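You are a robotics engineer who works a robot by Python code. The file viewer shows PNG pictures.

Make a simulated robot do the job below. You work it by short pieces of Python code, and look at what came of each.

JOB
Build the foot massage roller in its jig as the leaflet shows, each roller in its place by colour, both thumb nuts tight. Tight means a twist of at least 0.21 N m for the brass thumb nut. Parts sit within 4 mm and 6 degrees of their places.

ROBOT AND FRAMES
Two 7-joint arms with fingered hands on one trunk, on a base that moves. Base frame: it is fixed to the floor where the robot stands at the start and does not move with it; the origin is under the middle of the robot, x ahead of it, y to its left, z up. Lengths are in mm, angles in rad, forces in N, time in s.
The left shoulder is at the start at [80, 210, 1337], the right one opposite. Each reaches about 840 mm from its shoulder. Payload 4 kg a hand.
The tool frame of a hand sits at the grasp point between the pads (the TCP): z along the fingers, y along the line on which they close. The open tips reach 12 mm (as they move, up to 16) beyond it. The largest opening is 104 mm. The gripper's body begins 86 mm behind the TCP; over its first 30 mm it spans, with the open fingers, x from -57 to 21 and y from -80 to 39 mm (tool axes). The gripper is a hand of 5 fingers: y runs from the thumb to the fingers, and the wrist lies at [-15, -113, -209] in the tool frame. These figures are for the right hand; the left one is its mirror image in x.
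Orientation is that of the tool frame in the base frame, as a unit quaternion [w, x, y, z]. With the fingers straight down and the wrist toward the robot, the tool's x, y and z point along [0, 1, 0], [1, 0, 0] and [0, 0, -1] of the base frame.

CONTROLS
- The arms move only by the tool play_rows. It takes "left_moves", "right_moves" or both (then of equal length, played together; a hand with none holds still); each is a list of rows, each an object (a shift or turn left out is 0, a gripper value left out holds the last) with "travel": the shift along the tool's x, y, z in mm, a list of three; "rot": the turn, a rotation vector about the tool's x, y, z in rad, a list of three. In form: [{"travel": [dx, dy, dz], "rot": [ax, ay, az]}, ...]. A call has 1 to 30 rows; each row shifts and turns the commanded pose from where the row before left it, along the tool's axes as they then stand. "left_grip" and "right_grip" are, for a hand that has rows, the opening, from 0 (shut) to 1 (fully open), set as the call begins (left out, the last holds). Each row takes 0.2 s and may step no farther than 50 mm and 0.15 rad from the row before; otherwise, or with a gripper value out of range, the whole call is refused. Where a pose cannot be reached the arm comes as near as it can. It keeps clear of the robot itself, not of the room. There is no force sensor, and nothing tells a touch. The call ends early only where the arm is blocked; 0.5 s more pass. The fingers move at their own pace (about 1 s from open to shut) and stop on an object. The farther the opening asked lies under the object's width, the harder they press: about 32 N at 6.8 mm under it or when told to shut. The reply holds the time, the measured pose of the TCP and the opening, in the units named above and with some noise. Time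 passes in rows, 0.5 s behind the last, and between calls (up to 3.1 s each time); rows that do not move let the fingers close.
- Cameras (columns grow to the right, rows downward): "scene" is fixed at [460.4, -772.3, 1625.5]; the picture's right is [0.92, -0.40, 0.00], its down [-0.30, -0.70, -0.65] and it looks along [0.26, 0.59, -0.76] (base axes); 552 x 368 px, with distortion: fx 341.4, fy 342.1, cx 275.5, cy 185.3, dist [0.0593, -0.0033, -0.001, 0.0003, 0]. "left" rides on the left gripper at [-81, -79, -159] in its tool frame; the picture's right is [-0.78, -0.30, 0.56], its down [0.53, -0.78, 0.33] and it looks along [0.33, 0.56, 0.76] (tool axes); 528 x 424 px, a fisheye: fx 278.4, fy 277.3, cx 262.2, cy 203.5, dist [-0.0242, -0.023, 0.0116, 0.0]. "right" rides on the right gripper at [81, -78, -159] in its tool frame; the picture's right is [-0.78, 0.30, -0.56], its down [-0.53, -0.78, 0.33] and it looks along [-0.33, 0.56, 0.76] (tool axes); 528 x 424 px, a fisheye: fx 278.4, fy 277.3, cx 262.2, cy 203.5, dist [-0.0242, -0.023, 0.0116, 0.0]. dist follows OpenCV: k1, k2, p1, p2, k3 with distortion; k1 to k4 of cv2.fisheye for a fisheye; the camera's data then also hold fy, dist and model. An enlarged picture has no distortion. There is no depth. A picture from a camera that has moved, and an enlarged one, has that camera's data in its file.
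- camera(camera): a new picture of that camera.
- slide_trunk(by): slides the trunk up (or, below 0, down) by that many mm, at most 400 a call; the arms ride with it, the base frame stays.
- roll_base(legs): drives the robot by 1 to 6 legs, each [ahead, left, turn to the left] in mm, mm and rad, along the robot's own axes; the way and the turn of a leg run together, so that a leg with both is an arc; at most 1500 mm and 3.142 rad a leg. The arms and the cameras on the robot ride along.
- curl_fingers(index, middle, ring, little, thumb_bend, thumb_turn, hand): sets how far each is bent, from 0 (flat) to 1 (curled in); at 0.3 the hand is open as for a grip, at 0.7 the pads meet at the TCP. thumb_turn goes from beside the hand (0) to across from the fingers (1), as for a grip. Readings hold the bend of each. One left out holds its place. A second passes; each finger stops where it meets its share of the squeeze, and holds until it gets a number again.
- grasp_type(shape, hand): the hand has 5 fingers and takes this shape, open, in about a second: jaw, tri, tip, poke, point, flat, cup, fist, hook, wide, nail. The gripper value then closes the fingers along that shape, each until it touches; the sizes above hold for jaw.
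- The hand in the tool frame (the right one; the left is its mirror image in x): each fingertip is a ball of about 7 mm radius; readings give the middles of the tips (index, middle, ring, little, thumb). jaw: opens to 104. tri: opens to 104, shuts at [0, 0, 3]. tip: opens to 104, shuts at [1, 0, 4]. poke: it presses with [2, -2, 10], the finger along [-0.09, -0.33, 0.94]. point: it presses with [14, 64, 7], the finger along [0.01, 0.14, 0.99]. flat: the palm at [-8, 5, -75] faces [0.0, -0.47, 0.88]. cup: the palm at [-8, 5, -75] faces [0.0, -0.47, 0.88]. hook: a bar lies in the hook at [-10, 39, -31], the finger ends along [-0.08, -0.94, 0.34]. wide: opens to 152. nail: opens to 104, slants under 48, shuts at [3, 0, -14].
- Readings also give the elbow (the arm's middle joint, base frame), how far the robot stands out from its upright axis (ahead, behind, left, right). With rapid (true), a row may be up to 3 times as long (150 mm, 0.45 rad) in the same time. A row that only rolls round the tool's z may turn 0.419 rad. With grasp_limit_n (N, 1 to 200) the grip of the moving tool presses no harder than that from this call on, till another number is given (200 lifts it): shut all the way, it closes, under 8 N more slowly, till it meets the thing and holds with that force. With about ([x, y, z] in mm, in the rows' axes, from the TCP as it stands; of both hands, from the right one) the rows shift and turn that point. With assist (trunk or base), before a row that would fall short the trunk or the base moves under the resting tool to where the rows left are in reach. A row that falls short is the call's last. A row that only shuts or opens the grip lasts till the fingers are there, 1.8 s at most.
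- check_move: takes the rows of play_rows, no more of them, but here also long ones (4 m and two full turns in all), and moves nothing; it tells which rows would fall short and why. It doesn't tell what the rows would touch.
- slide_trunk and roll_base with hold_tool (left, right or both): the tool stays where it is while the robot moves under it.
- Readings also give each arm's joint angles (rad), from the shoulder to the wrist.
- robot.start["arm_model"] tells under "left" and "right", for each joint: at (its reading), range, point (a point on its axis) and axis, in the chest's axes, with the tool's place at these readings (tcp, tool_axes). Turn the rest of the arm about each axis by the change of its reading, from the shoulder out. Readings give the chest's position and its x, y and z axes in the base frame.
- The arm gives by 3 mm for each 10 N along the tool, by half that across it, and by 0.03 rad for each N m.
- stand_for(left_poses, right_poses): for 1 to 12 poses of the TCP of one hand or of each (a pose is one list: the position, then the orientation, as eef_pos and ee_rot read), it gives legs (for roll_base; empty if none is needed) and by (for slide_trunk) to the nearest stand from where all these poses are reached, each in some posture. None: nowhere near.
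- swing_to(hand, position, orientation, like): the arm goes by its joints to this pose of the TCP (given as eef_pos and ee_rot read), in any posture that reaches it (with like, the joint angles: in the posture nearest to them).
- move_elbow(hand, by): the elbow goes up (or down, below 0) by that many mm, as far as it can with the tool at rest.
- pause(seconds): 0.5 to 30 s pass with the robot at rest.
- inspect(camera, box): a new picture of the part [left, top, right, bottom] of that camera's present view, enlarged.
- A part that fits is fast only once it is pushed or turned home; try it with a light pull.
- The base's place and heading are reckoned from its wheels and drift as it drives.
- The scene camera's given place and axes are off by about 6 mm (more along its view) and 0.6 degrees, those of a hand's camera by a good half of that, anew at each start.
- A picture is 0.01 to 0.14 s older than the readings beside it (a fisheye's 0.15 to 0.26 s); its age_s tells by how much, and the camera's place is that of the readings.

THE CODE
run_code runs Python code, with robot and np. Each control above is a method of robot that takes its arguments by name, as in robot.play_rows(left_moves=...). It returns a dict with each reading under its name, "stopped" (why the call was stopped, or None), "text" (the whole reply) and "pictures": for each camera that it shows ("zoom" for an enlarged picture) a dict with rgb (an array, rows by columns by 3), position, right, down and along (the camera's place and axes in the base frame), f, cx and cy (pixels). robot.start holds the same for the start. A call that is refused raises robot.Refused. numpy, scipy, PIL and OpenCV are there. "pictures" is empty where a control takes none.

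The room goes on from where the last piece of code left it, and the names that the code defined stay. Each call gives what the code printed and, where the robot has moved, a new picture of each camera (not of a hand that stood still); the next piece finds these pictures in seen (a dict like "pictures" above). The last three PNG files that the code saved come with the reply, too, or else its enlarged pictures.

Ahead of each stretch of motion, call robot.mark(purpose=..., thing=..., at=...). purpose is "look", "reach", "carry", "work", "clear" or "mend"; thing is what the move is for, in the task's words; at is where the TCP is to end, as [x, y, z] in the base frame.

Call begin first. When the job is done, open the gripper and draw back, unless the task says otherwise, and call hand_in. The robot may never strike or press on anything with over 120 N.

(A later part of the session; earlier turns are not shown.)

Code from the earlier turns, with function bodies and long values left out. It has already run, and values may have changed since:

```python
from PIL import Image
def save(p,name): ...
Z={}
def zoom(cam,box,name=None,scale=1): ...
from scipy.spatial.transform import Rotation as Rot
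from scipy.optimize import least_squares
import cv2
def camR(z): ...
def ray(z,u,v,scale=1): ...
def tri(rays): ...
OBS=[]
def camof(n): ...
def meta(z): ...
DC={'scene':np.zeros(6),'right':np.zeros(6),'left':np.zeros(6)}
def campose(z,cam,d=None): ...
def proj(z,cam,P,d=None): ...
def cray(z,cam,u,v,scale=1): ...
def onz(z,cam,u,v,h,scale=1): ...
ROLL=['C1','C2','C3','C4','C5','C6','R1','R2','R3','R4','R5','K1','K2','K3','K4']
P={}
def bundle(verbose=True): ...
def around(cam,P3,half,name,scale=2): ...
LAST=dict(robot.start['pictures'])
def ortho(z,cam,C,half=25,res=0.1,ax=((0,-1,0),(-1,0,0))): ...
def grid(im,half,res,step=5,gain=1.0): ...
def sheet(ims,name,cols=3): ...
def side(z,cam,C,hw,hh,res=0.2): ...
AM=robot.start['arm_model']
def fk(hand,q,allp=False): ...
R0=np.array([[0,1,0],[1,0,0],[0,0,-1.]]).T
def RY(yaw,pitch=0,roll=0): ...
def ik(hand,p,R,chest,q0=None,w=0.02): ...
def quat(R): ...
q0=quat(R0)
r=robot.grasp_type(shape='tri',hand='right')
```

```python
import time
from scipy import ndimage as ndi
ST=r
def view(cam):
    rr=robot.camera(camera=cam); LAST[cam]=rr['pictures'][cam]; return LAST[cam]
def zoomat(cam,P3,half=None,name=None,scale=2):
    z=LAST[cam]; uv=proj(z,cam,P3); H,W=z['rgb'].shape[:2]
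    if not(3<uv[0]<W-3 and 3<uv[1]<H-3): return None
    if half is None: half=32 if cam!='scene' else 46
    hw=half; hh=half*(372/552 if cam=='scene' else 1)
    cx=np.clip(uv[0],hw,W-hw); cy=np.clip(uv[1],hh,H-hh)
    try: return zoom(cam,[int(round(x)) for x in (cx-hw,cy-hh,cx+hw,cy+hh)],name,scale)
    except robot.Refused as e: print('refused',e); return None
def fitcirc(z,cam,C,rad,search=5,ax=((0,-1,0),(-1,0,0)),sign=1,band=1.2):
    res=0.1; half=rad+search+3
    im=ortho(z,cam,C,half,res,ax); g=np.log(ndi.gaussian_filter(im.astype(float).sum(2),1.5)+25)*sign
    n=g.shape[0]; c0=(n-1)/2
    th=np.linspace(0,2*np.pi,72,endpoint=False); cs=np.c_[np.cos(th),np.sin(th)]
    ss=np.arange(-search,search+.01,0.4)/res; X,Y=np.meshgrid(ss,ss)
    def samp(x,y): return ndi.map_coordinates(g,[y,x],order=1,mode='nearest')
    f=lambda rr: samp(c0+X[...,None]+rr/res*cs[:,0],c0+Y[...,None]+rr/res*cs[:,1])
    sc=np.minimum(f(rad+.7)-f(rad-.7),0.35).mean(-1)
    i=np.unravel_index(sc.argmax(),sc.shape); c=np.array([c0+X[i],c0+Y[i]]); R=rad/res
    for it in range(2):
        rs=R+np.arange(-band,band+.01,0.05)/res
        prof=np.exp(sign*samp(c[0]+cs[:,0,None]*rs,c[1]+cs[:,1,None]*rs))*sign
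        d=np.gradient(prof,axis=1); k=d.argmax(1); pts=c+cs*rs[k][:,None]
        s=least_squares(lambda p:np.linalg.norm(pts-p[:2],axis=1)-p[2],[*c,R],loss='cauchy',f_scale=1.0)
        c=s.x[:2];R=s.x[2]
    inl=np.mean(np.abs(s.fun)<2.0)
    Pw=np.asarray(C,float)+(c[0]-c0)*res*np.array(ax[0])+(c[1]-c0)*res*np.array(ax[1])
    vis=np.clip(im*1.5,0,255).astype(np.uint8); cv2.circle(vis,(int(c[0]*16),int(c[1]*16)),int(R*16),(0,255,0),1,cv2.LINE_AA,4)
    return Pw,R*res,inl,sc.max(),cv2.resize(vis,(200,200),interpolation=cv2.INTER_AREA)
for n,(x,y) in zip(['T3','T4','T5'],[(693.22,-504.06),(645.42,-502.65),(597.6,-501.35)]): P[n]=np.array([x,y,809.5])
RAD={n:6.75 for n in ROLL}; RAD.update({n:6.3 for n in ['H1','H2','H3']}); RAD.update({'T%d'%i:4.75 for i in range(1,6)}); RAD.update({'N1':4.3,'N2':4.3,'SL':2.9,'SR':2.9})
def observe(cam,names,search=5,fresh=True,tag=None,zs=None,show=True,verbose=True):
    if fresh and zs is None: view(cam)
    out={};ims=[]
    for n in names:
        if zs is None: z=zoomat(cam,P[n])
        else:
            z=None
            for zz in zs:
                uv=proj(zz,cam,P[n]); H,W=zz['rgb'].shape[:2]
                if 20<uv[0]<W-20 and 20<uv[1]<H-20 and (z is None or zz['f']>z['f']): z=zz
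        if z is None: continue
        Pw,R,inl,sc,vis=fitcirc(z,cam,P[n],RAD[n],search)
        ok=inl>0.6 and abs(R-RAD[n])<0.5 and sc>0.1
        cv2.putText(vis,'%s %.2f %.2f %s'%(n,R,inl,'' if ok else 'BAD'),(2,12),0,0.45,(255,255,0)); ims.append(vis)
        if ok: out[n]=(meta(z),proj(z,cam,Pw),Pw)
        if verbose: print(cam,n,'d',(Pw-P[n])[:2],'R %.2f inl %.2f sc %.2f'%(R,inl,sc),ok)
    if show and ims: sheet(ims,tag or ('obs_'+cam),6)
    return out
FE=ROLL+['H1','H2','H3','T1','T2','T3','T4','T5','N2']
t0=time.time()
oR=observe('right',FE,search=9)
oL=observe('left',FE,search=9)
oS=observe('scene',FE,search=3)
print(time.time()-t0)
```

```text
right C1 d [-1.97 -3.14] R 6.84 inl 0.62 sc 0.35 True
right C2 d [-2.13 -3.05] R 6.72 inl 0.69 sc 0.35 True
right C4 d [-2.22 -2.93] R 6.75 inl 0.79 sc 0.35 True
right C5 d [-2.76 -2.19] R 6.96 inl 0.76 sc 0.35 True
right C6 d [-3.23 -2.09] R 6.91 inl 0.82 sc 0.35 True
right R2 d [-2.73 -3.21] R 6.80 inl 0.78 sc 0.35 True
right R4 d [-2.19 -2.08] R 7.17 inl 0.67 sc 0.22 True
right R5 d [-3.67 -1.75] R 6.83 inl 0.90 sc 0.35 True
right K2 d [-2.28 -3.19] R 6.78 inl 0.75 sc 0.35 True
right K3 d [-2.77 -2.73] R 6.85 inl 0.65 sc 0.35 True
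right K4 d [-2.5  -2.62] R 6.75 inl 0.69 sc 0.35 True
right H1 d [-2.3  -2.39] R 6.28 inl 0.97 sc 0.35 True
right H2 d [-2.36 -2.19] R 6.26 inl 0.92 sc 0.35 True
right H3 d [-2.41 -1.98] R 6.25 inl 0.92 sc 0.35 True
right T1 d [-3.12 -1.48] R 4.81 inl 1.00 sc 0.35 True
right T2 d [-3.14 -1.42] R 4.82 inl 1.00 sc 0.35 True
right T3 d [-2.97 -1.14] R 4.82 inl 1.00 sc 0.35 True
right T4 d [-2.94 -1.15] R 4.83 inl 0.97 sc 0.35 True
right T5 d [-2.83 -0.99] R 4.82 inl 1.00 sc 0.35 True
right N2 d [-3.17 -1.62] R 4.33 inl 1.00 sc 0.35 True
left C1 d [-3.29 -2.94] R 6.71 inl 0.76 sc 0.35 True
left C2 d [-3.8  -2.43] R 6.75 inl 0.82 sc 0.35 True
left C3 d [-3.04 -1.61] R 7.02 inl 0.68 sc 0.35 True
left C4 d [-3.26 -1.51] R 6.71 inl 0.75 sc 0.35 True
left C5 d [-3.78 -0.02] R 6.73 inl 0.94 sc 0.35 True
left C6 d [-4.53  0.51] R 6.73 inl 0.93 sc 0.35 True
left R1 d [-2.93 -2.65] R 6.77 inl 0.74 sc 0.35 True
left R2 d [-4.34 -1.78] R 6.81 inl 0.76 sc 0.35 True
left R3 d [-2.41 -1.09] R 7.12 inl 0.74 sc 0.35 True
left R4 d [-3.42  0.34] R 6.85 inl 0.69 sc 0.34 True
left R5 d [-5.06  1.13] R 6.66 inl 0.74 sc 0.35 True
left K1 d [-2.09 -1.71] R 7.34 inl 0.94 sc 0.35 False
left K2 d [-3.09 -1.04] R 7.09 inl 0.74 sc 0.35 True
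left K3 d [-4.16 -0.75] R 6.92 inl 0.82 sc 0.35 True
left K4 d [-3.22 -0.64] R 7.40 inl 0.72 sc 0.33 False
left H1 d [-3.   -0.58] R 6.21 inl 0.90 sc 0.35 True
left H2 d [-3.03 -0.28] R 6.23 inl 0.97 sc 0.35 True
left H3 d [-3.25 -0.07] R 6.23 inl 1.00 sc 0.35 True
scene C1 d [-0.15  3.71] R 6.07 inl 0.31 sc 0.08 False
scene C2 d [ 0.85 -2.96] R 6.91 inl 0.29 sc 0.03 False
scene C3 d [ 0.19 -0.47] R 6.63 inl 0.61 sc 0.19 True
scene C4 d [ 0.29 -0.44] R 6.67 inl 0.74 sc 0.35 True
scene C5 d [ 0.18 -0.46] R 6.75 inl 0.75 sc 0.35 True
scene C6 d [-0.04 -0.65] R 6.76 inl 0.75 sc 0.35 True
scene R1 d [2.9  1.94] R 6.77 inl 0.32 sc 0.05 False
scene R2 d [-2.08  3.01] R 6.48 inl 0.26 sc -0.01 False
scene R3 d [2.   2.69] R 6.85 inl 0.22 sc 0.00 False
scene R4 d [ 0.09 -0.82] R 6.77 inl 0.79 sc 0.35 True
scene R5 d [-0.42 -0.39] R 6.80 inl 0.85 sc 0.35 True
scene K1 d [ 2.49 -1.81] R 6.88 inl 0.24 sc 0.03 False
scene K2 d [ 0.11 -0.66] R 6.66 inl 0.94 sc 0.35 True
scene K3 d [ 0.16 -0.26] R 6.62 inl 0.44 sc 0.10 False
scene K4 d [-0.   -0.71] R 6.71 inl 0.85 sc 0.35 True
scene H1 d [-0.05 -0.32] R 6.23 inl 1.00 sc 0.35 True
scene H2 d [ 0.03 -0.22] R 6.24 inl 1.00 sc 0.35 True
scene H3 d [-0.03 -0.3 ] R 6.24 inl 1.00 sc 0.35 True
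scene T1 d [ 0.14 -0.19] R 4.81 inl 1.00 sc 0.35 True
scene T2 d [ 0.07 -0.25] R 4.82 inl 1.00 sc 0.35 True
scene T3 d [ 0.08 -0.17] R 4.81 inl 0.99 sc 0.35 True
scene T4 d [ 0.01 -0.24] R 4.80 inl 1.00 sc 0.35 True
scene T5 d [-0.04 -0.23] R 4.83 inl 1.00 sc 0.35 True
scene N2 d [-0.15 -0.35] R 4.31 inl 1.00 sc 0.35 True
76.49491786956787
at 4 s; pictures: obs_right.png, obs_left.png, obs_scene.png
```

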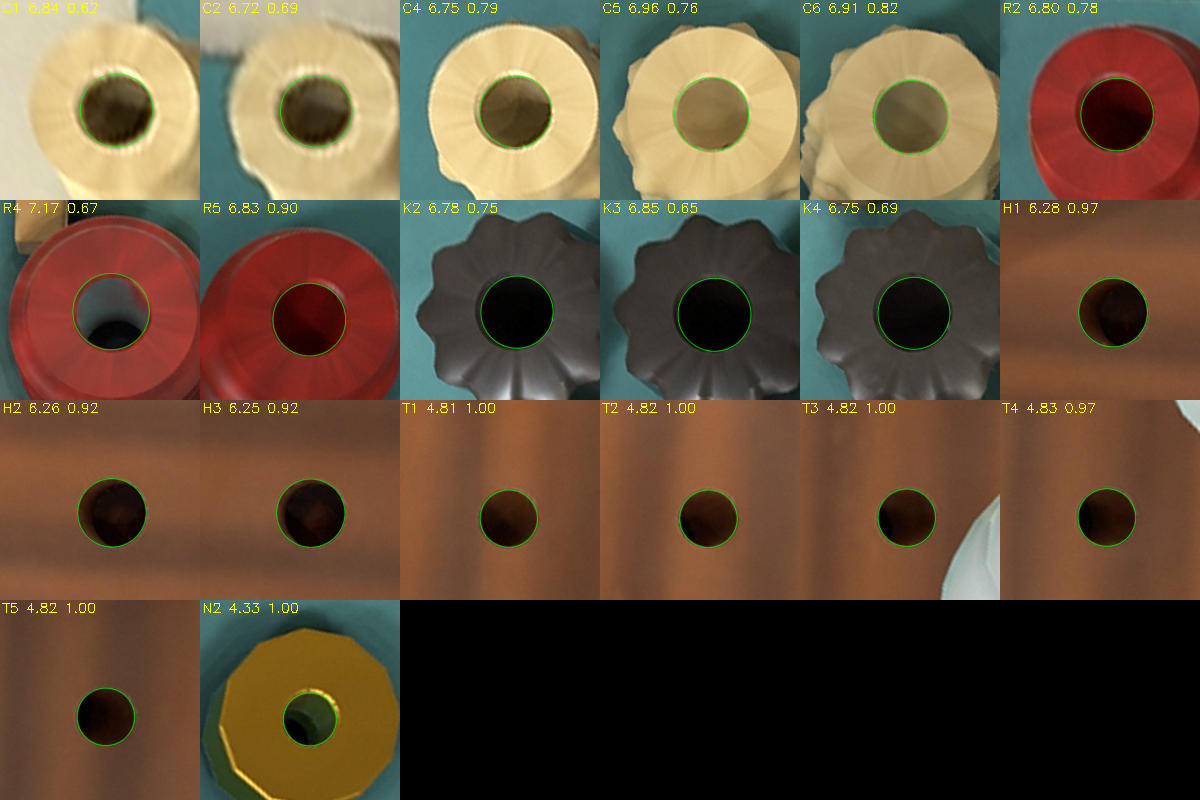

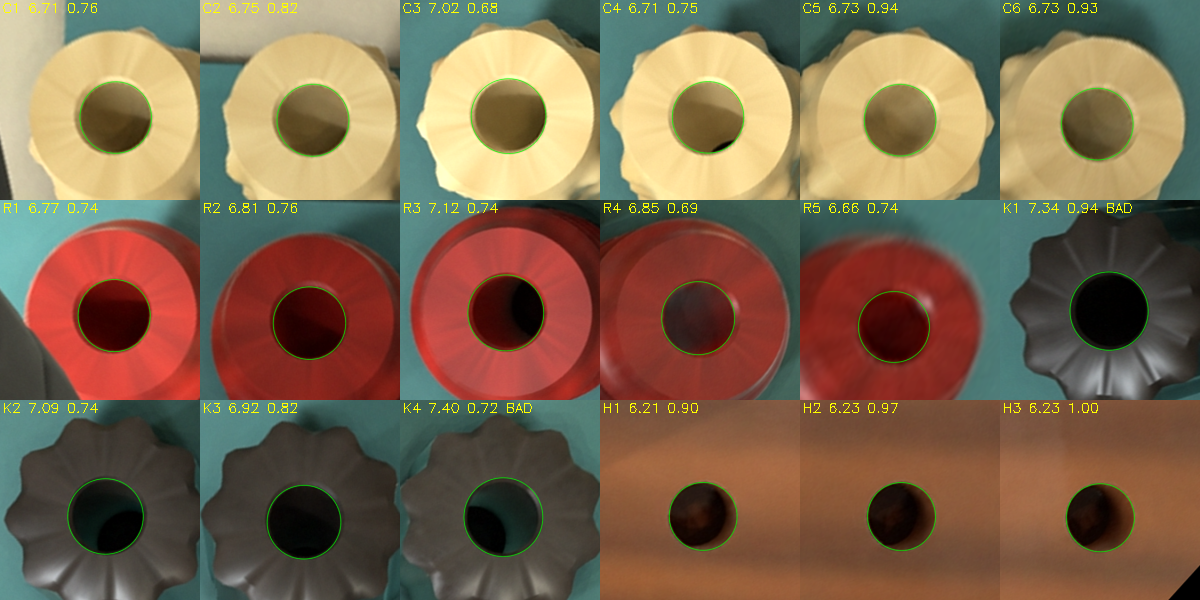

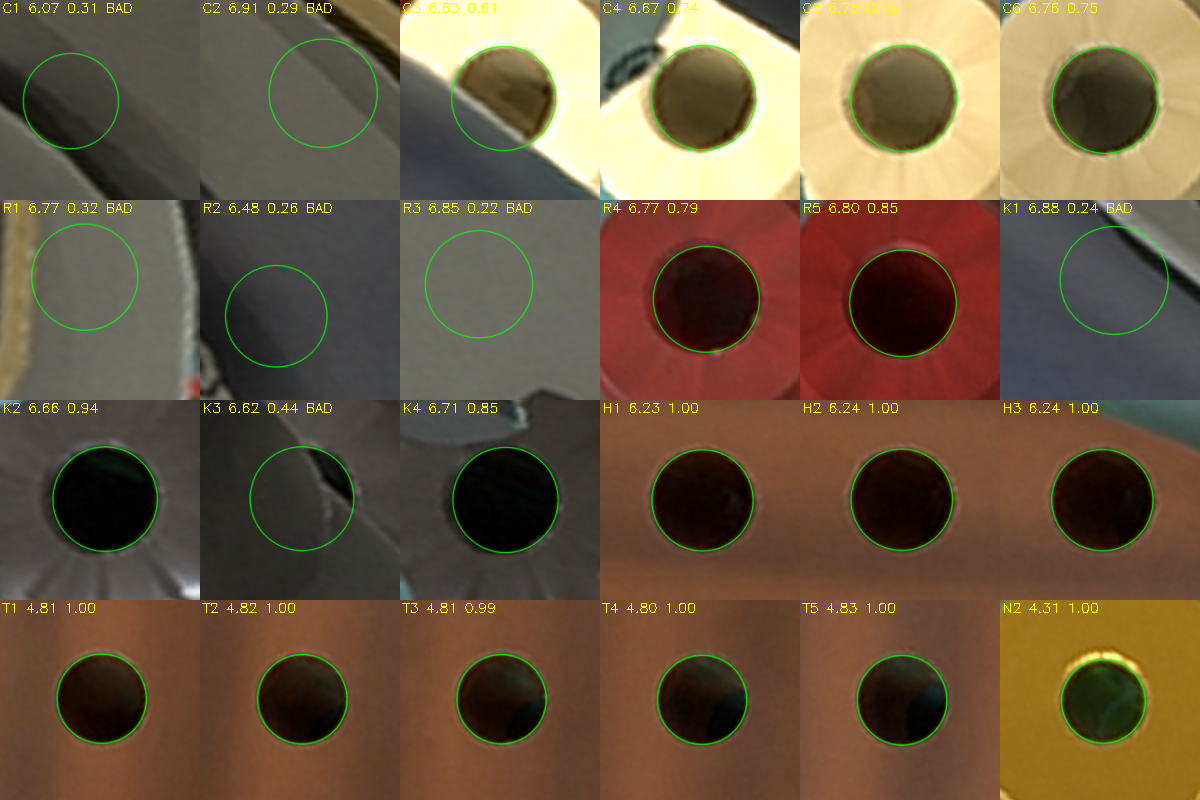

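```python
o0R=observe('right',FE,search=3,zs=[Z[k] for k in ['r1','r2','r3','r4']],show=False,verbose=False)
o0L=observe('left',FE,search=3,zs=[Z[k] for k in ['f1','f2','f3']],show=False,verbose=False)
o0S=observe('scene',FE,search=3,zs=[Z[k] for k in ['p1','p2','p3','p4']],show=False,verbose=False)
print(list(o0R),list(o0L),list(o0S))
OB=[]  # name, cam, view id, z, uv, sigma(mm)
def addobs(o,cam,vid,skip=()):
    for n,(z,uv,Pw) in o.items():
        if n in skip: continue
        OB.append((n,cam,vid,z,np.array(uv),0.35 if n in ROLL else 0.25 if n[0] in 'NS' else 0.12))
addobs(o0R,'right','preR');addobs(o0L,'left','preL');addobs(o0S,'scene','S')
addobs(oR,'right','R1v');addobs(oL,'left','L1v');addobs(oS,'scene','S',skip=['C3'])
for k,c,z,u,v,s in OBS:
    if k[0] in 'AS' or k=='N1': OB.append((k,c,{'scene':'S','right':'preR','left':'preL'}[c],z,np.array([u,v]),0.9))
VW={}; PRE=np.zeros(3)
def vpose(z,cam,d,vd,pre):
    o,R=campose(z,cam,d)
    if vd is not None:
        dR=Rot.from_rotvec(vd[3:]).as_matrix()
        tcp=o+R@np.array([0,0,190.])
        o=tcp+dR@(o-tcp)+vd[:3]; R=dR@R
    if pre is not None:
        Rz=Rot.from_euler('z',pre[2]).as_matrix(); o=Rz@o+[pre[0],pre[1],0]; R=Rz@R
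    return o,R
GROUPS=[ROLL,['H1','H2','H3'],['T1','T2','T3','T4','T5'],['N1','N2'],['A1','A2','A3'],['SL','SR']]
def bundle2(verbose=True,sp=0.4,sr=0.0012):
    global PRE
    names=sorted(set(o[0] for o in OB)); cams=['scene','right','left']
    vids=sorted(set(o[2] for o in OB)-{'S'})
    x0=np.r_[np.concatenate([DC[c] for c in cams]),PRE,np.concatenate([VW.get(v,np.zeros(6)) for v in vids]),np.concatenate([P[n] for n in names])]
    nv=21+6*len(vids)
    byv={}
    for i,o in enumerate(OB): byv.setdefault(o[2],[]).append(i)
    pre_={}
    for v,ii in byv.items():
        pre_[v]=(np.array([names.index(OB[i][0]) for i in ii]),np.array([[(OB[i][4][0]-OB[i][3]['cx'])/OB[i][3]['f'],(OB[i][4][1]-OB[i][3]['cy'])/OB[i][3]['f'],1] for i in ii]),np.array([OB[i][5] for i in ii]))
    def res(x):
        D={c:x[6*i:6*i+6] for i,c in enumerate(cams)}; Q=x[nv:].reshape(-1,3); r=np.zeros((len(OB),3))
        for v,ii in byv.items():
            o0=OB[ii[0]]; vd=None if v=='S' else x[21+6*vids.index(v):27+6*vids.index(v)]
            o,R=vpose(o0[3],o0[1],D[o0[1]],vd,x[18:21] if v.startswith('pre') else None)
            idx,d,s=pre_[v]; d=d/np.linalg.norm(d,axis=1)[:,None]
            r[ii]=np.cross((Q[idx]-o)@R,d)/s[:,None]
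        rr=[r.ravel(),D['scene']/[4,4,8,.007,.007,.007]]
        for c in cams[1:]: rr.append(D[c]/[2.2,2.2,3.5,.004,.004,.004])
        rr.append(x[18:21]/[8,8,.02])
        rr.append((x[21:nv].reshape(-1,6)/[sp,sp,sp,sr,sr,sr]).ravel())
        for g in GROUPS:
            zs=np.array([Q[names.index(n),2] for n in g if n in names]); rr.append((zs-zs.mean())/0.1)
        return np.concatenate(rr)
    s=least_squares(res,x0,x_scale='jac',loss='soft_l1',f_scale=2); x=s.x
    for i,c in enumerate(cams): DC[c]=x[6*i:6*i+6]
    PRE=x[18:21]
    for i,v in enumerate(vids): VW[v]=x[21+6*i:27+6*i]
    for i,n in enumerate(names): P[n]=x[nv+3*i:nv+3+3*i]
    sd=np.sqrt(np.diag(np.linalg.inv(s.jac.T@s.jac)))
    print('cost',s.cost,len(OB))
    for i,c in enumerate(cams): print(c,DC[c][:3],DC[c][3:]*1000,sd[6*i:6*i+3],sd[6*i+3:6*i+6]*1000)
    if verbose:
        print('pre',PRE[:2],PRE[2]*1000)
        for v in vids: print(v,VW[v][:3],VW[v][3:]*1000)
        for i,n in enumerate(names): print(n,P[n],sd[nv+3*i:nv+3+3*i])
    for i,o in enumerate(OB):
        e=np.linalg.norm(s.fun[3*i:3*i+3])
        if e>3: print('big',o[0],o[2],round(e*o[5],2))
bundle2()
```

```text
['C1', 'C3', 'C5', 'C6', 'R4', 'R5', 'K1', 'K3', 'H1', 'H2', 'H3', 'T2'] ['C1', 'C2', 'C3', 'C4', 'R1', 'R3', 'K1', 'K2', 'K3', 'H1', 'H2', 'H3', 'T1', 'T2'] ['C1', 'C2', 'C3', 'C4', 'C5', 'C6', 'R1', 'R2', 'R4', 'R5', 'K1', 'K2', 'K3', 'H1', 'H2', 'H3', 'T1', 'T2', 'T3', 'T4', 'T5', 'N2']
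cost 24.448839976719036 119
scene [-1.25  7.25  0.13] [-5.03  2.93 -2.14] [2.52 3.15 5.87] [1.1  2.   2.33]
right [-1.18 -4.67 -4.08] [-4.59 -6.19  0.85] [1.75 2.15 2.37] [1.99 1.57 2.24]
left [ 2.24 -0.51 -1.8 ] [-7.05 -5.09  3.55] [2.2  1.77 2.7 ] [2.15 1.66 2.27]
pre [-3.11 -0.93] -0.5654820219370092
L1v [ 0.17 -0.08  0.22] [-0.23 -0.76  0.38]
R1v [-0.13  0.12  0.02] [0.54 0.55 0.19]
preL [-0.19  0.01 -0.24] [ 1.    1.03 -0.15]
preR [ 0.18 -0.02  0.03] [-0.35  0.06 -0.43]
A1 [ 884.54 -114.51  926.23] [3.2  2.29 4.06]
A2 [ 882.76 -183.66  926.22] [3.19 2.12 4.06]
A3 [ 880.74 -253.56  926.23] [3.16 2.16 4.06]
C1 [881.47 172.45 826.95] [3.38 3.94 4.78]
C2 [904.43  87.24 826.95] [3.44 3.33 4.78]
C3 [756.72  83.15 826.96] [2.61 3.24 4.78]
C4 [813.09   7.1  826.95] [2.81 2.75 4.78]
C5 [ 795.38 -207.64  826.96] [2.58 1.97 4.78]
C6 [ 826.74 -330.97  826.95] [2.74 2.27 4.78]
H1 [ 660.02 -129.76  807.74] [2.16 2.04 4.92]
H2 [ 658.64 -177.58  807.74] [2.13 1.93 4.92]
H3 [ 657.25 -225.43  807.77] [2.12 1.91 4.92]
K1 [646.3  107.85 826.95] [2.36 3.41 4.78]
K2 [746.87  -7.43 826.94] [2.48 2.64 4.78]
K3 [820.64 -59.48 826.95] [2.8  2.38 4.78]
K4 [ 731.07 -132.05  826.95] [2.34 2.06 4.78]
N1 [842.57 113.55 806.89] [3.18 3.54 4.96]
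N2 [ 753.84 -428.13  806.88] [2.41 2.73 4.95]
R1 [791.63 144.38 826.94] [2.85 3.7  4.78]
R2 [889.27  10.98 826.95] [3.27 2.82 4.78]
R3 [665.52  26.77 826.95] [2.29 2.84 4.78]
R4 [ 736.25 -267.37  826.94] [2.31 2.   4.78]
R5 [ 858.22 -409.25  826.96] [2.94 2.69 4.78]
SL [661.13 -81.87 947.36] [2.27 2.26 3.92]
SR [ 655.4  -273.57  947.37] [2.18 2.07 3.92]
T1 [ 785.98 -507.14  807.74] [2.59 3.27 4.94]
T2 [ 738.17 -505.78  807.75] [2.39 3.24 4.94]
T3 [ 690.39 -504.34  807.72] [2.26 3.21 4.94]
T4 [ 642.55 -502.97  807.75] [2.19 3.19 4.94]
T5 [ 594.72 -501.58  807.76] [2.21 3.17 4.94]
at 4 s; pictures: none, as the robot has not moved
```

```python
def pose(st,h):
    q=st[h+'_ee_rot']; return np.array(st[h+'_eef_pos'],float),Rot.from_quat([q[1],q[2],q[3],q[0]]).as_matrix()
p,R=pose(ST,'right')
z=zoomat('scene',p+R@[0,0,-45],60,'h1')
def toolplane(z,cam,p,R,x,name=None):
    res=0.2; ys=np.arange(-100,100,res); zs=np.arange(-140,30,res)
    Y,Zz=np.meshgrid(ys,zs); Pw=p+(np.stack([Y*0+x,Y,Zz],-1))@R.T
    uv=proj(z,cam,Pw).astype(np.float32); im=cv2.remap(z['rgb'],uv[...,0],uv[...,1],cv2.INTER_CUBIC)
    im=np.clip(im*1.8,0,255).astype(np.uint8)
    for y in range(-100,100,10):
        for zz in range(-140,30,10):
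            cv2.drawMarker(im,(int((y+100)/res),int((zz+140)/res)),(0,255,255) if y==0 or zz==0 else (255,255,0),cv2.MARKER_CROSS,5,1)
    if name: Image.fromarray(im).save(name+'.png')
    return im
toolplane(z,'scene',p,R,-42,'h2');
zoom('right',[215,140,425,350],'h3',2);
```

```text
at 4 s; pictures: h1.png, h2.png, h3.png
```

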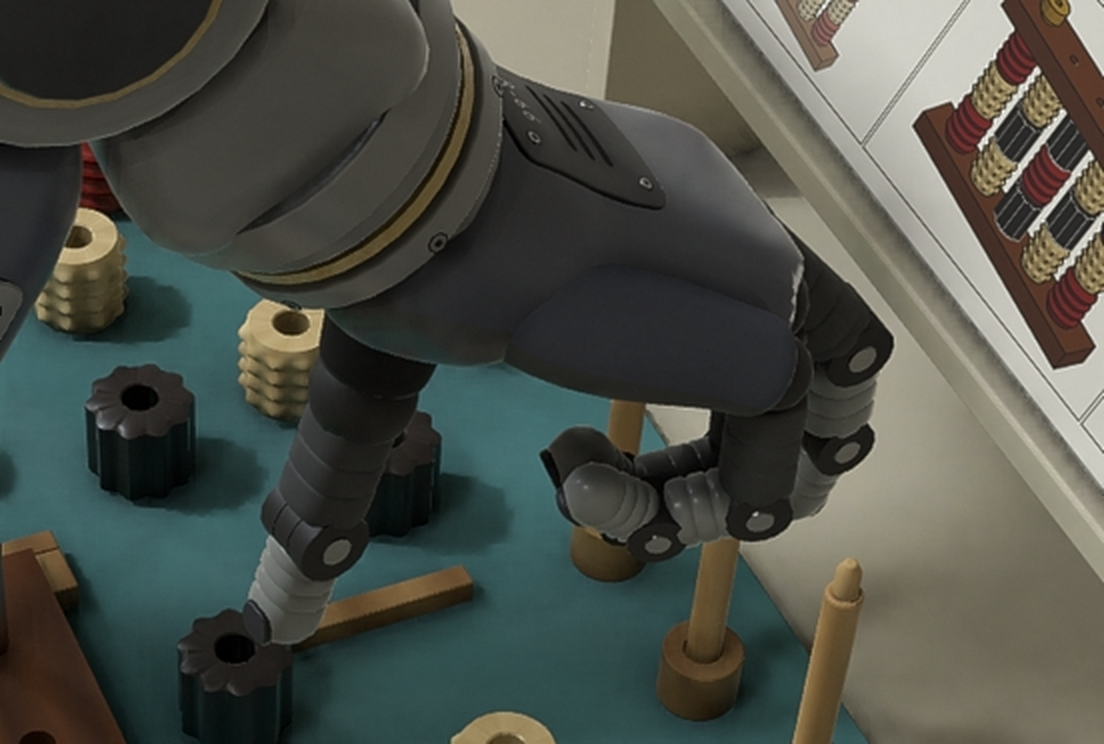

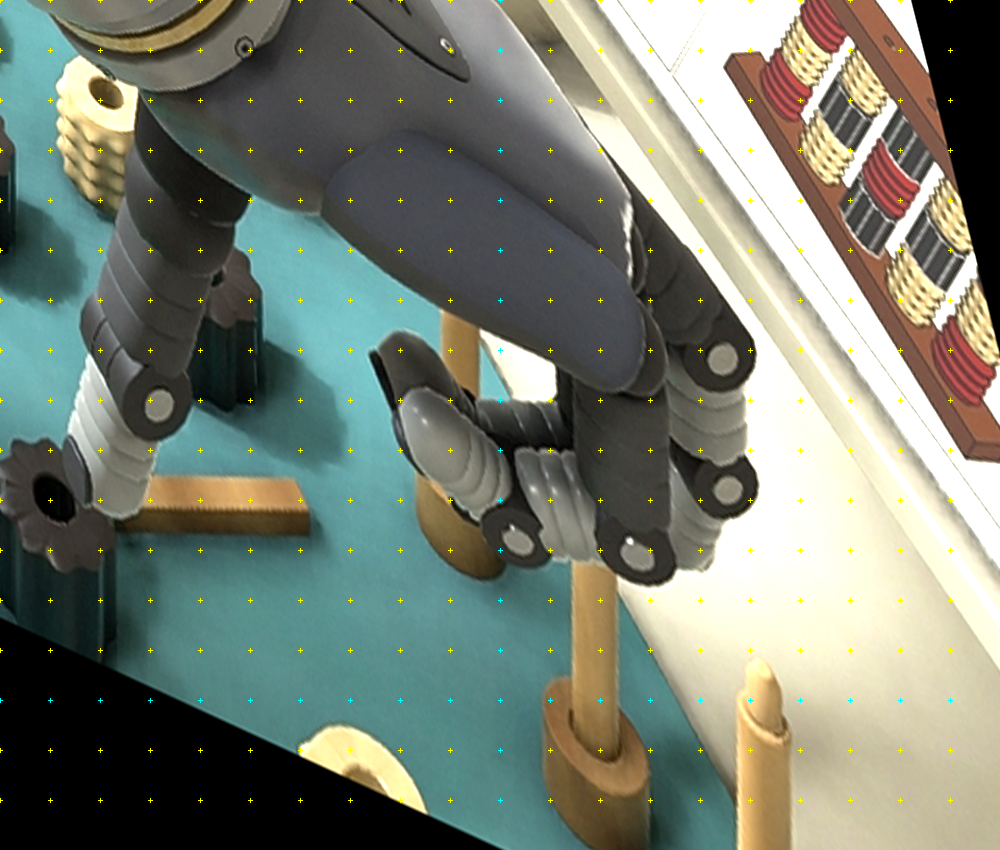

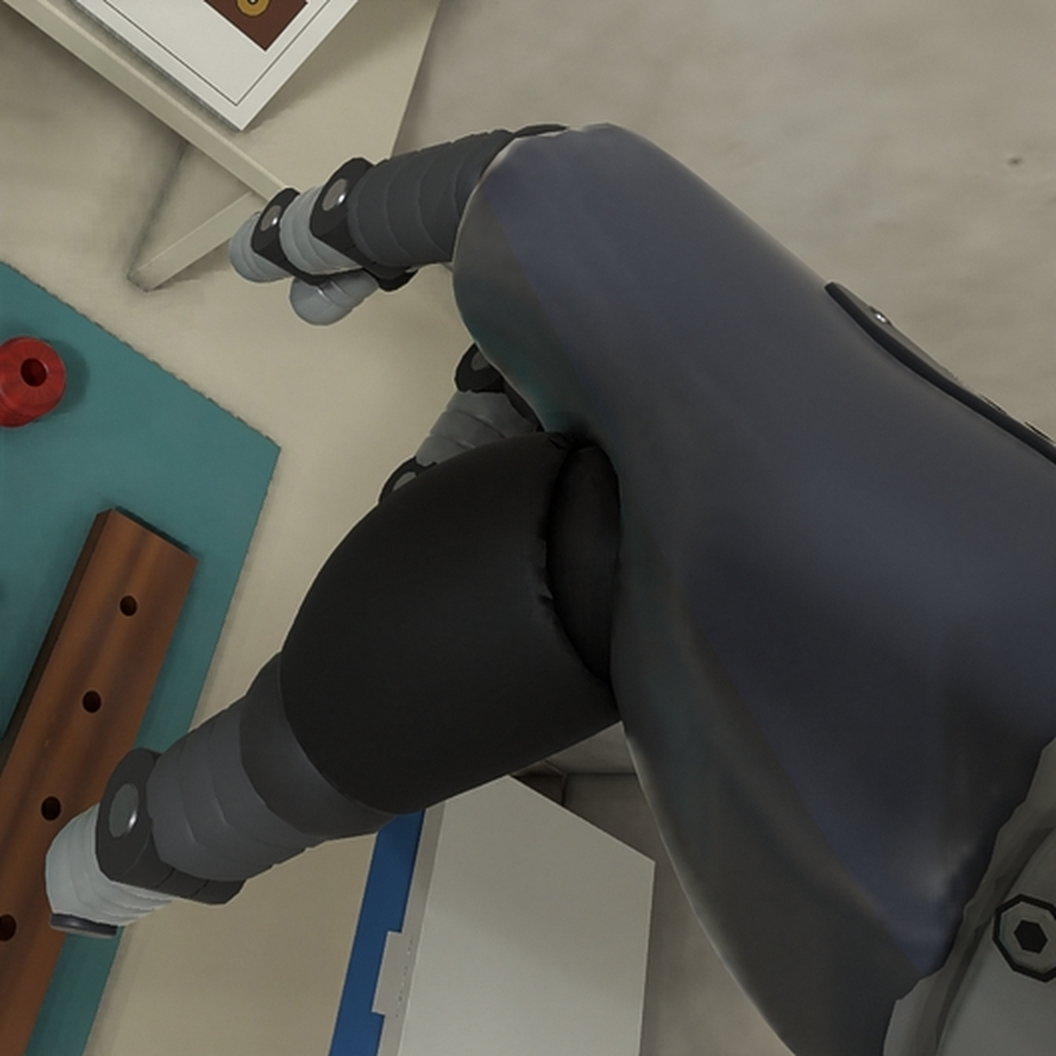

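```python
def ontoolx(z,cam,u,v,x,p,R,scale=2):
    o,d=cray(z,cam,u,v,scale); o=(o-p)@R; d=d@R; return o+d*(x-o[0])/d[0]
for uv in [(337,195),(272,220)]: print('index',ontoolx(Z['h3'],'right',*uv,15,p,R))
print('index tip',ontoolx(Z['h3'],'right',258,252,7.5,p,R),'mid tip',ontoolx(Z['h3'],'right',320,295,-9.4,p,R))
for uv in [(862,359),(849,452)]: print('mid',ontoolx(Z['h1'],'scene',*uv,-18,p,R))
for uv in [(760,521),(657,545)]: print('little',ontoolx(Z['h1'],'scene',*uv,-48,p,R))
for uv in [(477,370),(403,482)]: print('ring',ontoolx(Z['h3'],'right',*uv,-19,p,R))
print('thumb',ontoolx(Z['h3'],'right',124,810,9,p,R),ontoolx(Z['h1'],'scene',337,551,-9,p,R))
print('thumb tip',ontoolx(Z['h3'],'right',82,865,0,p,R))
zoom('right',[90,70,200,180],'s1',2)
zoom('left',[360,60,480,180],'s2',2)
```

```text
index [ 15.    43.82 -38.05]
index [ 15.    48.76 -17.29]
index tip [ 7.5  54.18 -0.53] mid tip [-9.4  54.43 -0.53]
mid [-18.    63.12 -40.64]
mid [-18.    64.9  -12.49]
little [-48.    23.01 -36.71]
little [-48.    -0.63 -39.26]
ring [-19.    27.23 -41.86]
ring [-19.     8.42 -29.06]
thumb [  9.   -55.11 -22.87] [ -9.   -52.45 -20.16]
thumb tip [  0.   -60.49   0.87]
at 4 s; pictures: s1.png, s2.png
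```

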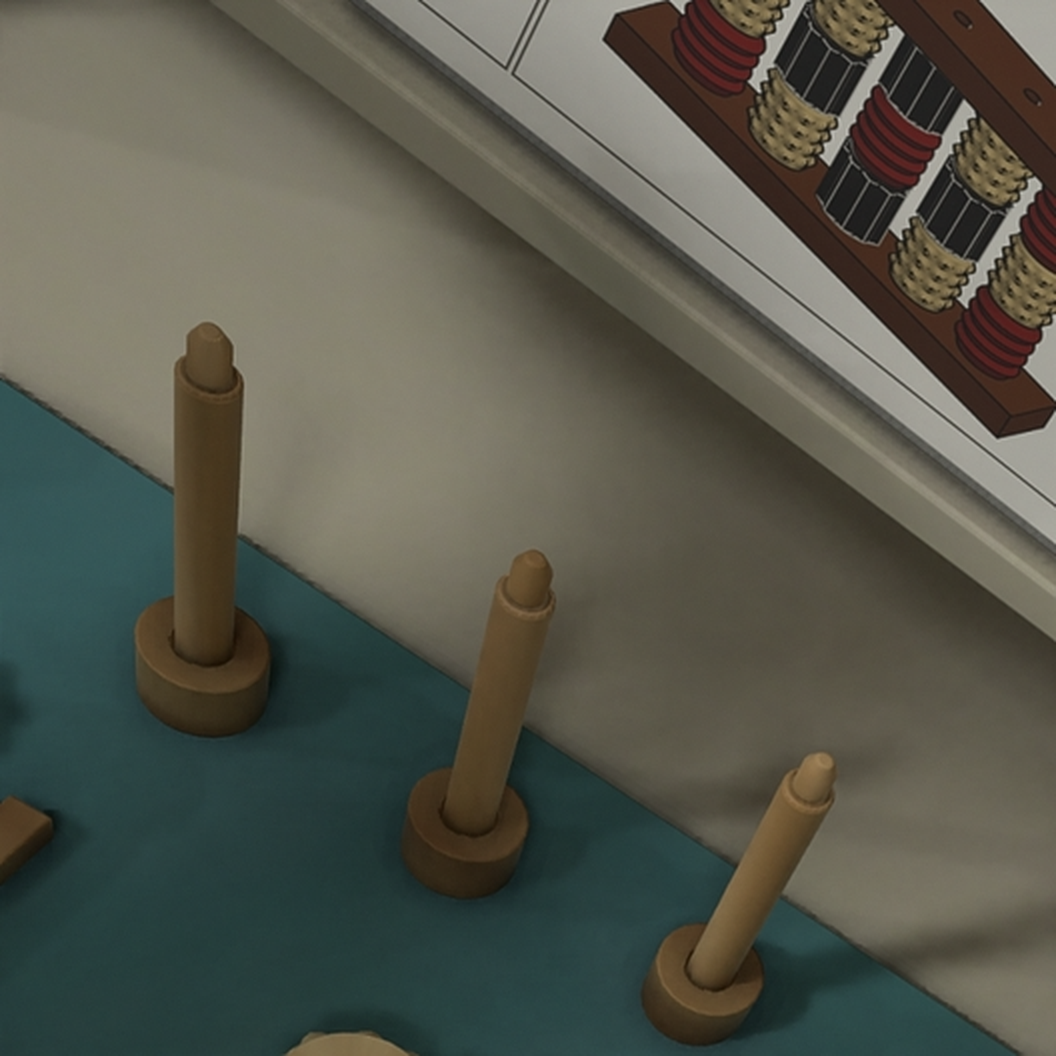

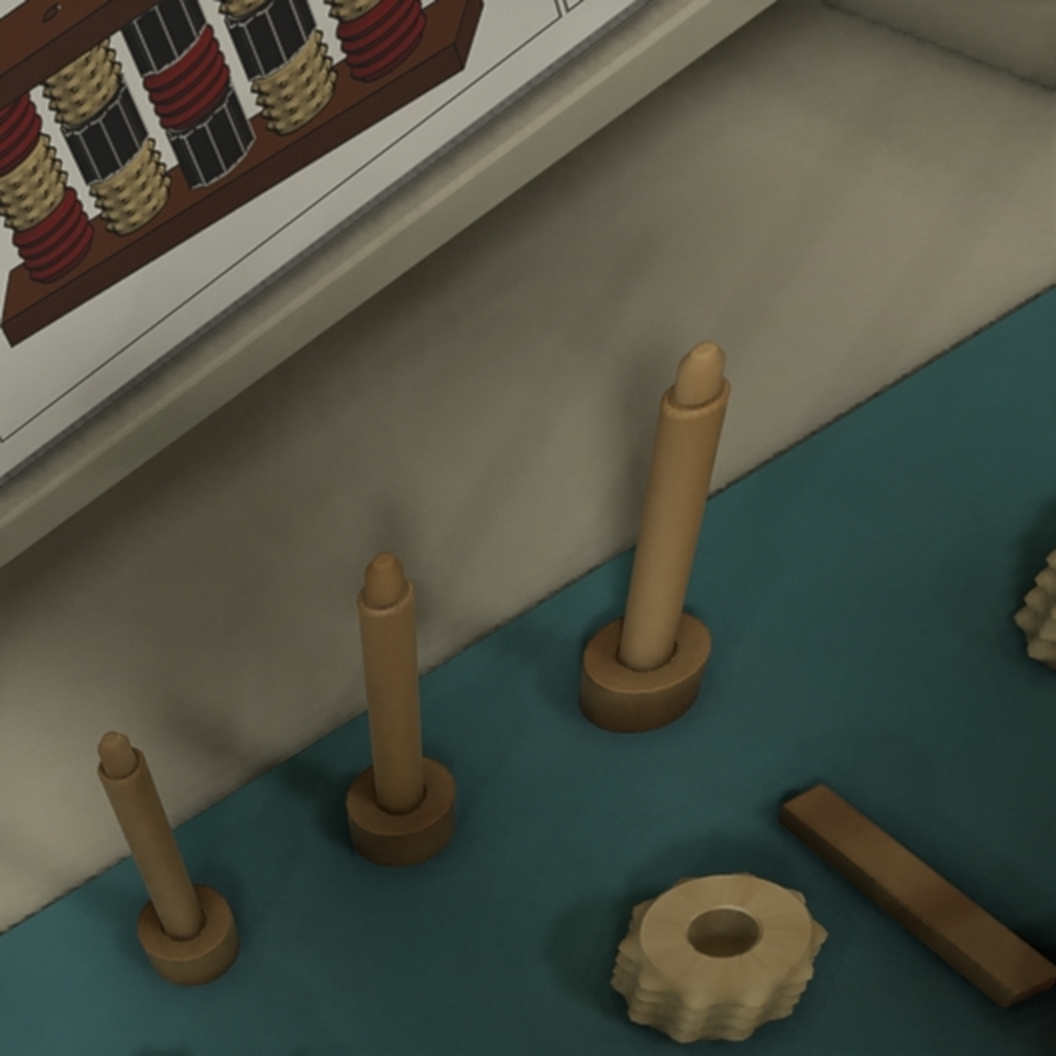

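```python
for uv in [(212,0),(1056,640)]: print(onz(Z['s1'],'right',*uv,943,2))
for uv in [(0,567),(775,0)]: print(onz(Z['s2'],'left',*uv,943,2))
for uv in [(0,528),(715,0)]: print(onz(Z['s2'],'left',*uv,960,2))
from scipy.interpolate import PchipInterpolator
CMD={h:pose(ST,h) for h in ['left','right']}
print({h:(CMD[h][0],Rot.from_matrix(CMD[h][1]@R0.T).as_rotvec()*1000) for h in CMD})
def hand_pts(w,hand,shape='tri'):
    # capsules (a,b,r) in the tool frame for opening w
    t=np.clip(w/104,0,1); L=lambda a,b:np.array(a,float)*(1-t)+np.array(b,float)*t
    C=[]
    def finger(x,dz=0,dy=0):
        pts=[np.array([x,30,-76+dz*.5]),L([x,42,-32+dz],[x,56,-39+dz]),L([x,25,-10+dz],[x,61,-14+dz]),L([x,7,4+dz],[x,59,4+dz])]
        for a,b,rr in zip(pts,pts[1:],[9.5,8.5,7.5]): C.append((a,b,rr))
    finger(7);finger(-10)
    if shape=='tri':
        for pts in [[(-27,28,-74),(-27,31,-33),(-26,6,-28),(-26,-8,-50)],[(-46,22,-70),(-43,26,-33),(-40,2,-35),(-37,-9,-56)]]:
            for a,b in zip(pts,pts[1:]): C.append((np.array(a,float),np.array(b,float),8.5))
    else: finger(-28,-4);finger(-44,-16)
    th=[np.array([5,-40,-92.]),L([2,-35,-45],[2,-46,-52]),L([0,-22,-17],[0,-54,-21]),L([0,-8,3],[0,-60,2])]
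    for a,b,rr in zip(th,th[1:],[15,11,8.5]): C.append((a,b,rr))
    for x in [10,-5,-20,-35,-45]: C.append((np.array([x,24,-80.]),np.array([x*.6-6,-45,-118.]),13))
    C.append((np.array([-15,-55,-130.]),np.array([-15,-113,-209.]),42))
    C.append((np.array([81,-78,-170.]),np.array([40,-95,-185.]),28))
    pts=[];rs=[]
    for a,b,rr in C:
        n=max(2,int(np.linalg.norm(b-a)/4)+1)
        pts+=list(np.linspace(a,b,n)); rs+=[rr]*n
    pts=np.array(pts)
    if hand=='left': pts[:,0]*=-1
    return pts,np.array(rs)
ZM=791.0
CYL={}
for n in ROLL: CYL[n]=(P[n][:2].copy(),19.5,ZM,ZM+36)
for n in ['N1','N2']: CYL[n]=(P[n][:2].copy(),15,ZM,ZM+16)
for n in ['A1','A2','A3']: CYL[n]=(P[n][:2].copy(),6,ZM,927); CYL[n+'cup']=(P[n][:2].copy(),14,ZM,ZM+22)
for n in ['SL','SR']: CYL[n]=(P[n][:2].copy(),6,ZM,917); CYL[n+'t']=(P[n][:2].copy(),4,ZM,948)
ua=np.array([np.cos(-.0278),np.sin(-.0278)]); ub=np.array([-ua[1],ua[0]])
BOX={'shelf':(np.array([934.,-186])+ua*125,ua,125,299,943,962),'leaflet':(np.array([952.,-186])+ua*125,ua,125,230,943,1000),'leaflet2':(np.array([980.,-186])+ua*125,ua,125,230,943,1300),
     'rail':(P['H2'][:2].copy(),ua,38,146,ZM,ZM+17),'top':(P['T3'][:2].copy(),ua,135,28,ZM,ZM+17),'mat':(np.array([800.,-200]),ua,255,600,700,ZM),
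     'panelL':(np.array([1075.,77]),ua,102,10,700,950),'panelR':(np.array([1062.,-457]),ua,102,10,700,950)}
def clear(hand,p,R,w,skip=(),shape='tri',held=None):
    pts,rs=hand_pts(w,hand,shape)
    if held is not None: pts=np.vstack([pts,held[0]]); rs=np.r_[rs,held[1]]
    W=p+pts@R.T; out={}
    for n,(c,rad,z0,z1) in CYL.items():
        if n in skip: continue
        dr=np.linalg.norm(W[:,:2]-c,axis=1)-rad; dz=np.maximum(W[:,2]-z1,z0-W[:,2])
        out[n]=(np.hypot(np.maximum(dr,0),np.maximum(dz,0))+np.minimum(np.maximum(dr,dz),0)-rs).min()
    for n,(c,u,ha,hb,z0,z1) in BOX.items():
        if n in skip: continue
        d=W[:,:2]-c; e=np.c_[np.abs(d@u)-ha,np.abs(d@[-u[1],u[0]])-hb,np.maximum(W[:,2]-z1,z0-W[:,2])]
        out[n]=(np.linalg.norm(np.maximum(e,0),axis=1)+np.minimum(e.max(1),0)-rs).min()
    return out
def worst(d,k=3): return [(n,round(float(v),1)) for n,v in sorted(d.items(),key=lambda t:t[1])[:k]]
for yaw in [0,-15,-30]:
    for zt,w in [(866,30),(866,12),(892,12)]:
        print(yaw,zt,w,worst(clear('right',np.r_[P['A3'][:2],zt],RY(np.radians(yaw)),w),4))
for n,yaw in [('H1',0),('H2',0),('H3',0),('H3',35),('H3',45)]:
    print(n,yaw,worst(clear('right',np.r_[P[n][:2],870],RY(np.radians(yaw)),30),4))
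```

```text
[942.93 -76.72 943.  ]
[ 936.95 -280.96  943.  ]
[ 940.34 -119.21  943.  ]
[ 934.81 -306.82  943.  ]
[ 935.68 -121.9   960.  ]
[ 929.86 -288.5   960.  ]
{'left': (array([ 761.5,   21.4, 1070.1]), array([-1.41,  1.41, -5.66])), 'right': (array([ 703.8, -365.3, 1124.8]), array([ 2.83,  2.83, -8.49]))}
0 866 30 [('A3', 8.5), ('shelf', 10.6), ('leaflet', 27.4), ('A3cup', 42.3)]
0 866 12 [('A3', -0.5), ('shelf', 11.0), ('leaflet', 28.1), ('A3cup', 41.5)]
0 892 12 [('A3', -0.5), ('shelf', 3.2), ('leaflet', 20.3), ('leaflet2', 47.0)]
-15 866 30 [('A3', 8.5), ('shelf', 10.2), ('leaflet', 27.0), ('A3cup', 42.3)]
-15 866 12 [('A3', -0.5), ('shelf', 10.5), ('leaflet', 27.7), ('A3cup', 41.5)]
-15 892 12 [('A3', -0.5), ('shelf', 2.9), ('leaflet', 20.1), ('leaflet2', 46.8)]
-30 866 30 [('A3', 8.5), ('shelf', 11.4), ('leaflet', 28.4), ('A2', 37.8)]
-30 866 12 [('A3', -0.5), ('shelf', 11.6), ('leaflet', 29.0), ('A2', 37.6)]
-30 892 12 [('A3', -0.5), ('shelf', 4.7), ('leaflet', 22.1), ('A2', 39.7)]
H1 0 [('SLt', 25.1), ('SL', 32.4), ('K4', 41.8), ('rail', 50.5)]
H2 0 [('SRt', 39.0), ('SR', 41.7), ('rail', 50.5), ('K4', 51.3)]
H3 0 [('SR', -5.6), ('SRt', -3.6), ('rail', 50.5), ('R4', 52.7)]
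H3 35 [('SRt', 7.7), ('SR', 8.3), ('rail', 50.5), ('R4', 58.0)]
H3 45 [('SR', 13.8), ('SRt', 14.2), ('rail', 50.5), ('R4', 60.9)]
at 4 s; pictures: none, as the robot has not moved
```

```python
from scipy.spatial.transform import Slerp
def plan(p0,R0_,wps,acc=16,vmax=42,wmax=0.13):
    # wps: list of (p,R,v,blend); returns the poses per row
    Ps=[np.array(p0,float)]+[np.array(w[0],float) for w in wps]; Rs=[R0_]+[w[1] for w in wps]
    n=len(wps); L=[np.linalg.norm(Ps[i+1]-Ps[i]) for i in range(n)]
    sl=Slerp(np.arange(n+1),Rot.from_matrix(np.array(Rs)))
    pts=[];us=[];vs=[]
    bl=[0]+[min(wps[i][3] if len(wps[i])>3 else 0,L[i]*(.95 if i==0 else .5),L[i+1]*(.95 if i==n-2 else .5)) for i in range(n-1)]+[0]
    for i in range(n):
        v=wps[i][2] if len(wps[i])>2 else vmax
        a=bl[i]/max(L[i],1e-9); b=1-bl[i+1]/max(L[i],1e-9)
        for t in np.linspace(a,b,60): pts.append(Ps[i]+(Ps[i+1]-Ps[i])*t); us.append(i+t); vs.append(v)
        if i<n-1 and bl[i+1]>0:
            A=pts[-1]; c=bl[i+1]/L[i+1]; B=Ps[i+1]+(Ps[i+2]-Ps[i+1])*c; v2=wps[i+1][2]
            for t in np.linspace(0,1,30)[1:-1]:
                pts.append((1-t)**2*A+2*t*(1-t)*Ps[i+1]+t*t*B); us.append((1-t)**2*(i+b)+2*t*(1-t)*(i+1)+t*t*(i+1+c)); vs.append(v*(1-t)+v2*t)
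    pts=np.array(pts);us=np.clip(us,0,n);vs=np.array(vs,float); rot=sl(us)
    ds=np.maximum(np.linalg.norm(np.diff(pts,axis=0),axis=1),(rot[:-1].inv()*rot[1:]).magnitude()*vmax/wmax)+1e-6
    v=np.minimum(vs,vmax); v[0]=v[-1]=0.3
    for i in range(1,len(v)): v[i]=min(v[i],np.sqrt(v[i-1]**2+2*acc*ds[i-1]))
    for i in range(len(v)-2,-1,-1): v[i]=min(v[i],np.sqrt(v[i+1]**2+2*acc*ds[i]))
    T=np.r_[0,np.cumsum(2*ds/(v[:-1]+v[1:]))]; N=max(1,int(np.ceil(T[-1])))
    ts=np.linspace(0,T[-1],N+1)[1:]
    return [(np.array([np.interp(t,T,pts[:,k]) for k in range(3)]),sl(float(np.interp(t,T,us))).as_matrix()) for t in ts]
def torows(p,R,poses):
    rows=[]
    for p1,R1 in poses:
        rows.append({'travel':[float(x) for x in (p1-p)@R],'rot':[float(x) for x in Rot.from_matrix(R.T@R1).as_rotvec()]}); p,R=p1,R1
    return rows
def pathclear(hand,poses,w,skip=(),shape='tri',held=None,start=None):
    p,R=start or CMD[hand]; best={}
    for k,(p1,R1) in enumerate(poses):
        for t in [.25,.5,.75,1]:
            ww=w(k+t) if callable(w) else w
            d=clear(hand,p+(p1-p)*t,R@Rot.from_rotvec(Rot.from_matrix(R.T@R1).as_rotvec()*t).as_matrix(),ww,skip,shape,held)
            for n,v in d.items(): best[n]=min(best.get(n,1e9),v)
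        p,R=p1,R1
    return worst(best,4)
def rep(st,hands=('left','right')):
    for h in hands:
        p,R=pose(st,h); pc,Rc=CMD[h]
        print(h,p,'err',p-pc,'rot err',Rot.from_matrix(R@Rc.T).as_rotvec()*1000,'w',st[h+'_grip_width'],'q',np.array(st[h+'_joint angles']),'elb',st[h+'_elbow'])
    print('t',st['t'],'stopped',st['stopped'],'chest',st['chest position'])
def play(left=None,right=None,lg=None,rg=None,quiet=False,**kw):
    global ST
    n=max(len(left or []),len(right or [])); args=dict(kw); full={}
    for h,ps in [('left',left),('right',right)]:
        if ps is None: continue
        ps=list(ps); ps=ps+[ps[-1] if ps else CMD[h]]*(n-len(ps)); full[h]=ps
    for s in range(0,n,30):
        a=dict(args)
        for h,ps in full.items():
            a[h+'_moves']=torows(*CMD[h],ps[s:s+30]); g=lg if h=='left' else rg
            if g is not None and s==0: a[h+'_grip']=float(np.clip(g/104,0,1))
        ST=robot.play_rows(**a)
        for h,ps in full.items(): CMD[h]=ps[s:s+30][-1]
        LAST.update({k:v for k,v in ST['pictures'].items() if k!='zoom'})
        if ST['stopped']: print('STOPPED',ST['stopped']); print(ST['text']); break
    if not quiet: rep(ST,list(full))
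    return ST
def check(left=None,right=None):
    a={}; n=max(len(left or []),len(right or []))
    for h,ps in [('left',left),('right',right)]:
        if ps is not None: a[h+'_moves']=torows(*CMD[h],(list(ps)+[ps[-1]]*(n-len(ps)))[:30])
    print(robot.check_move(**a)['text'])
def Y(d): return RY(np.radians(d))
a=P['A3']
pr=plan(*CMD['right'],[([845,-300,930],Y(0),42,60),([a[0]-5,a[1]-27,866],Y(0),25)])
print(len(pr),pathclear('right',pr,36))
for yaw in [-60,-45,-30,-15,0,15]: print(yaw,worst(clear('left',np.r_[P['R1'][:2],819],Y(yaw),58,skip=['R1'])))
pl=plan(*CMD['left'],[([*P['R1'][:2],890],Y(0),35)])
print(len(pl),pathclear('left',pl,58))
check(pl,pr)
```

```text
11 [('A3', 14.1), ('shelf', 14.4), ('leaflet', 31.1), ('C6', 42.6)]
-60 [('N1', 5.1), ('mat', 16.5), ('C3', 26.8)]
-45 [('N1', 3.3), ('mat', 16.5), ('C1', 26.6)]
-30 [('N1', 4.7), ('mat', 16.5), ('C1', 27.9)]
-15 [('N1', 4.0), ('mat', 16.5), ('C1', 25.3)]
0 [('N1', 7.9), ('mat', 16.5), ('C1', 20.6)]
15 [('N1', 15.3), ('mat', 16.5), ('C1', 21.7)]
9 [('R1', 53.9), ('C1', 62.3), ('C3', 65.1), ('N1', 72.6)]
every row is in reach
left fingertips at the last pose, as now bent (base frame): [[849.0, 139.0, 887.0], [850.0, 156.0, 886.0], [851.0, 173.0, 890.0], [848.0, 188.0, 909.0], [732.0, 145.0, 888.0]]
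right fingertips at the last pose, as now bent (base frame): [[935.0, -273.0, 865.0], [936.0, -290.0, 864.0], [870.0, -306.0, 918.0], [868.0, -318.0, 924.0], [818.0, -281.0, 865.0]]
at 4 s; pictures: scene
```

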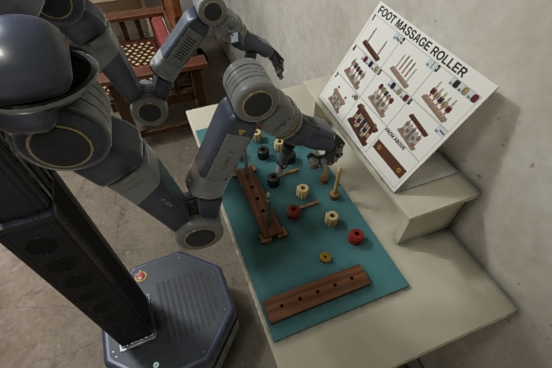

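```python
robot.mark(purpose='reach',thing='wooden axle',at=[float(x) for x in pr[-1][0]])
ST=robot.grasp_type(shape='tri',hand='left')
pl=plan(*CMD['left'],[([*P['R1'][:2],890],Y(10),35)])
play(pl,pr,lg=58,rg=36)
print(ST['text'])
```

```text
left [790.5 146.2 891. ] err [-1.13  1.82  1.  ] rot err [ 1.04  4.35 -6.02] w 57.2 q [ 0.13  0.19  0.12  1.52  0.03 -1.08 -0.09] elb [390.8, 68.2, 1036.3]
right [ 876.9 -280.2  867.4] err [1.16 0.36 1.4 ] rot err [-1.41  1.41  0.  ] w 34.9 q [-0.09  0.46 -0.08  1.1  -0.08 -0.93  0.2 ] elb [464.5, -346.2, 1060.8]
t 8.0 stopped None chest [274.2, -140.7, 1335.9]
t: 8.0
left_eef_pos: [790.5, 146.2, 891.0]
left_ee_rot: [-0.002, 0.645, 0.764, -0.001]
left_grip_width: 57.2
left_shape: tri
left_bend: [0.47, 0.48, 0.95, 0.96, 0.49, 1.0]
left_fingertips: [[-7.8, 37.2, 3.9], [9.5, 36.3, 4.4], [24.9, -7.0, -54.5], [35.8, -8.4, -62.1], [0.2, -36.9, 3.6]]
left_joint angles: [0.133, 0.194, 0.117, 1.525, 0.03, -1.077, -0.086]
left_elbow: [390.8, 68.2, 1036.3]
right_eef_pos: [876.9, -280.2, 867.4]
right_ee_rot: [0.0, 0.707, 0.707, -0.001]
right_grip_width: 34.9
right_shape: tri
right_bend: [0.56, 0.57, 0.95, 0.96, 0.57, 1.0]
right_fingertips: [[8.7, 25.9, 4.0], [-9.2, 24.8, 4.1], [-25.3, -7.9, -55.1], [-37.0, -8.3, -61.3], [-0.1, -26.3, 2.7]]
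right_joint angles: [-0.091, 0.463, -0.084, 1.105, -0.084, -0.93, 0.199]
right_elbow: [464.5, -346.2, 1060.8]
left joints allow a turn about the tool's z of: [2.618, -2.793]
right joints allow a turn about the tool's z of: [1.396, -1.571]
trunk travel left (down, up): [-712.0, 128.0]
robot x, y, heading: [272.8, -141.8, -0.009]
stands out: [669.0, 270.0, 356.0, 280.0]
chest position: [274.2, -140.7, 1335.9]
chest axes: [[1.0, -0.0071, -0.0024], [0.0071, 1.0, -0.0003], [0.0024, 0.0003, 1.0]]
at 8 s; pictures: scene, right, left
```

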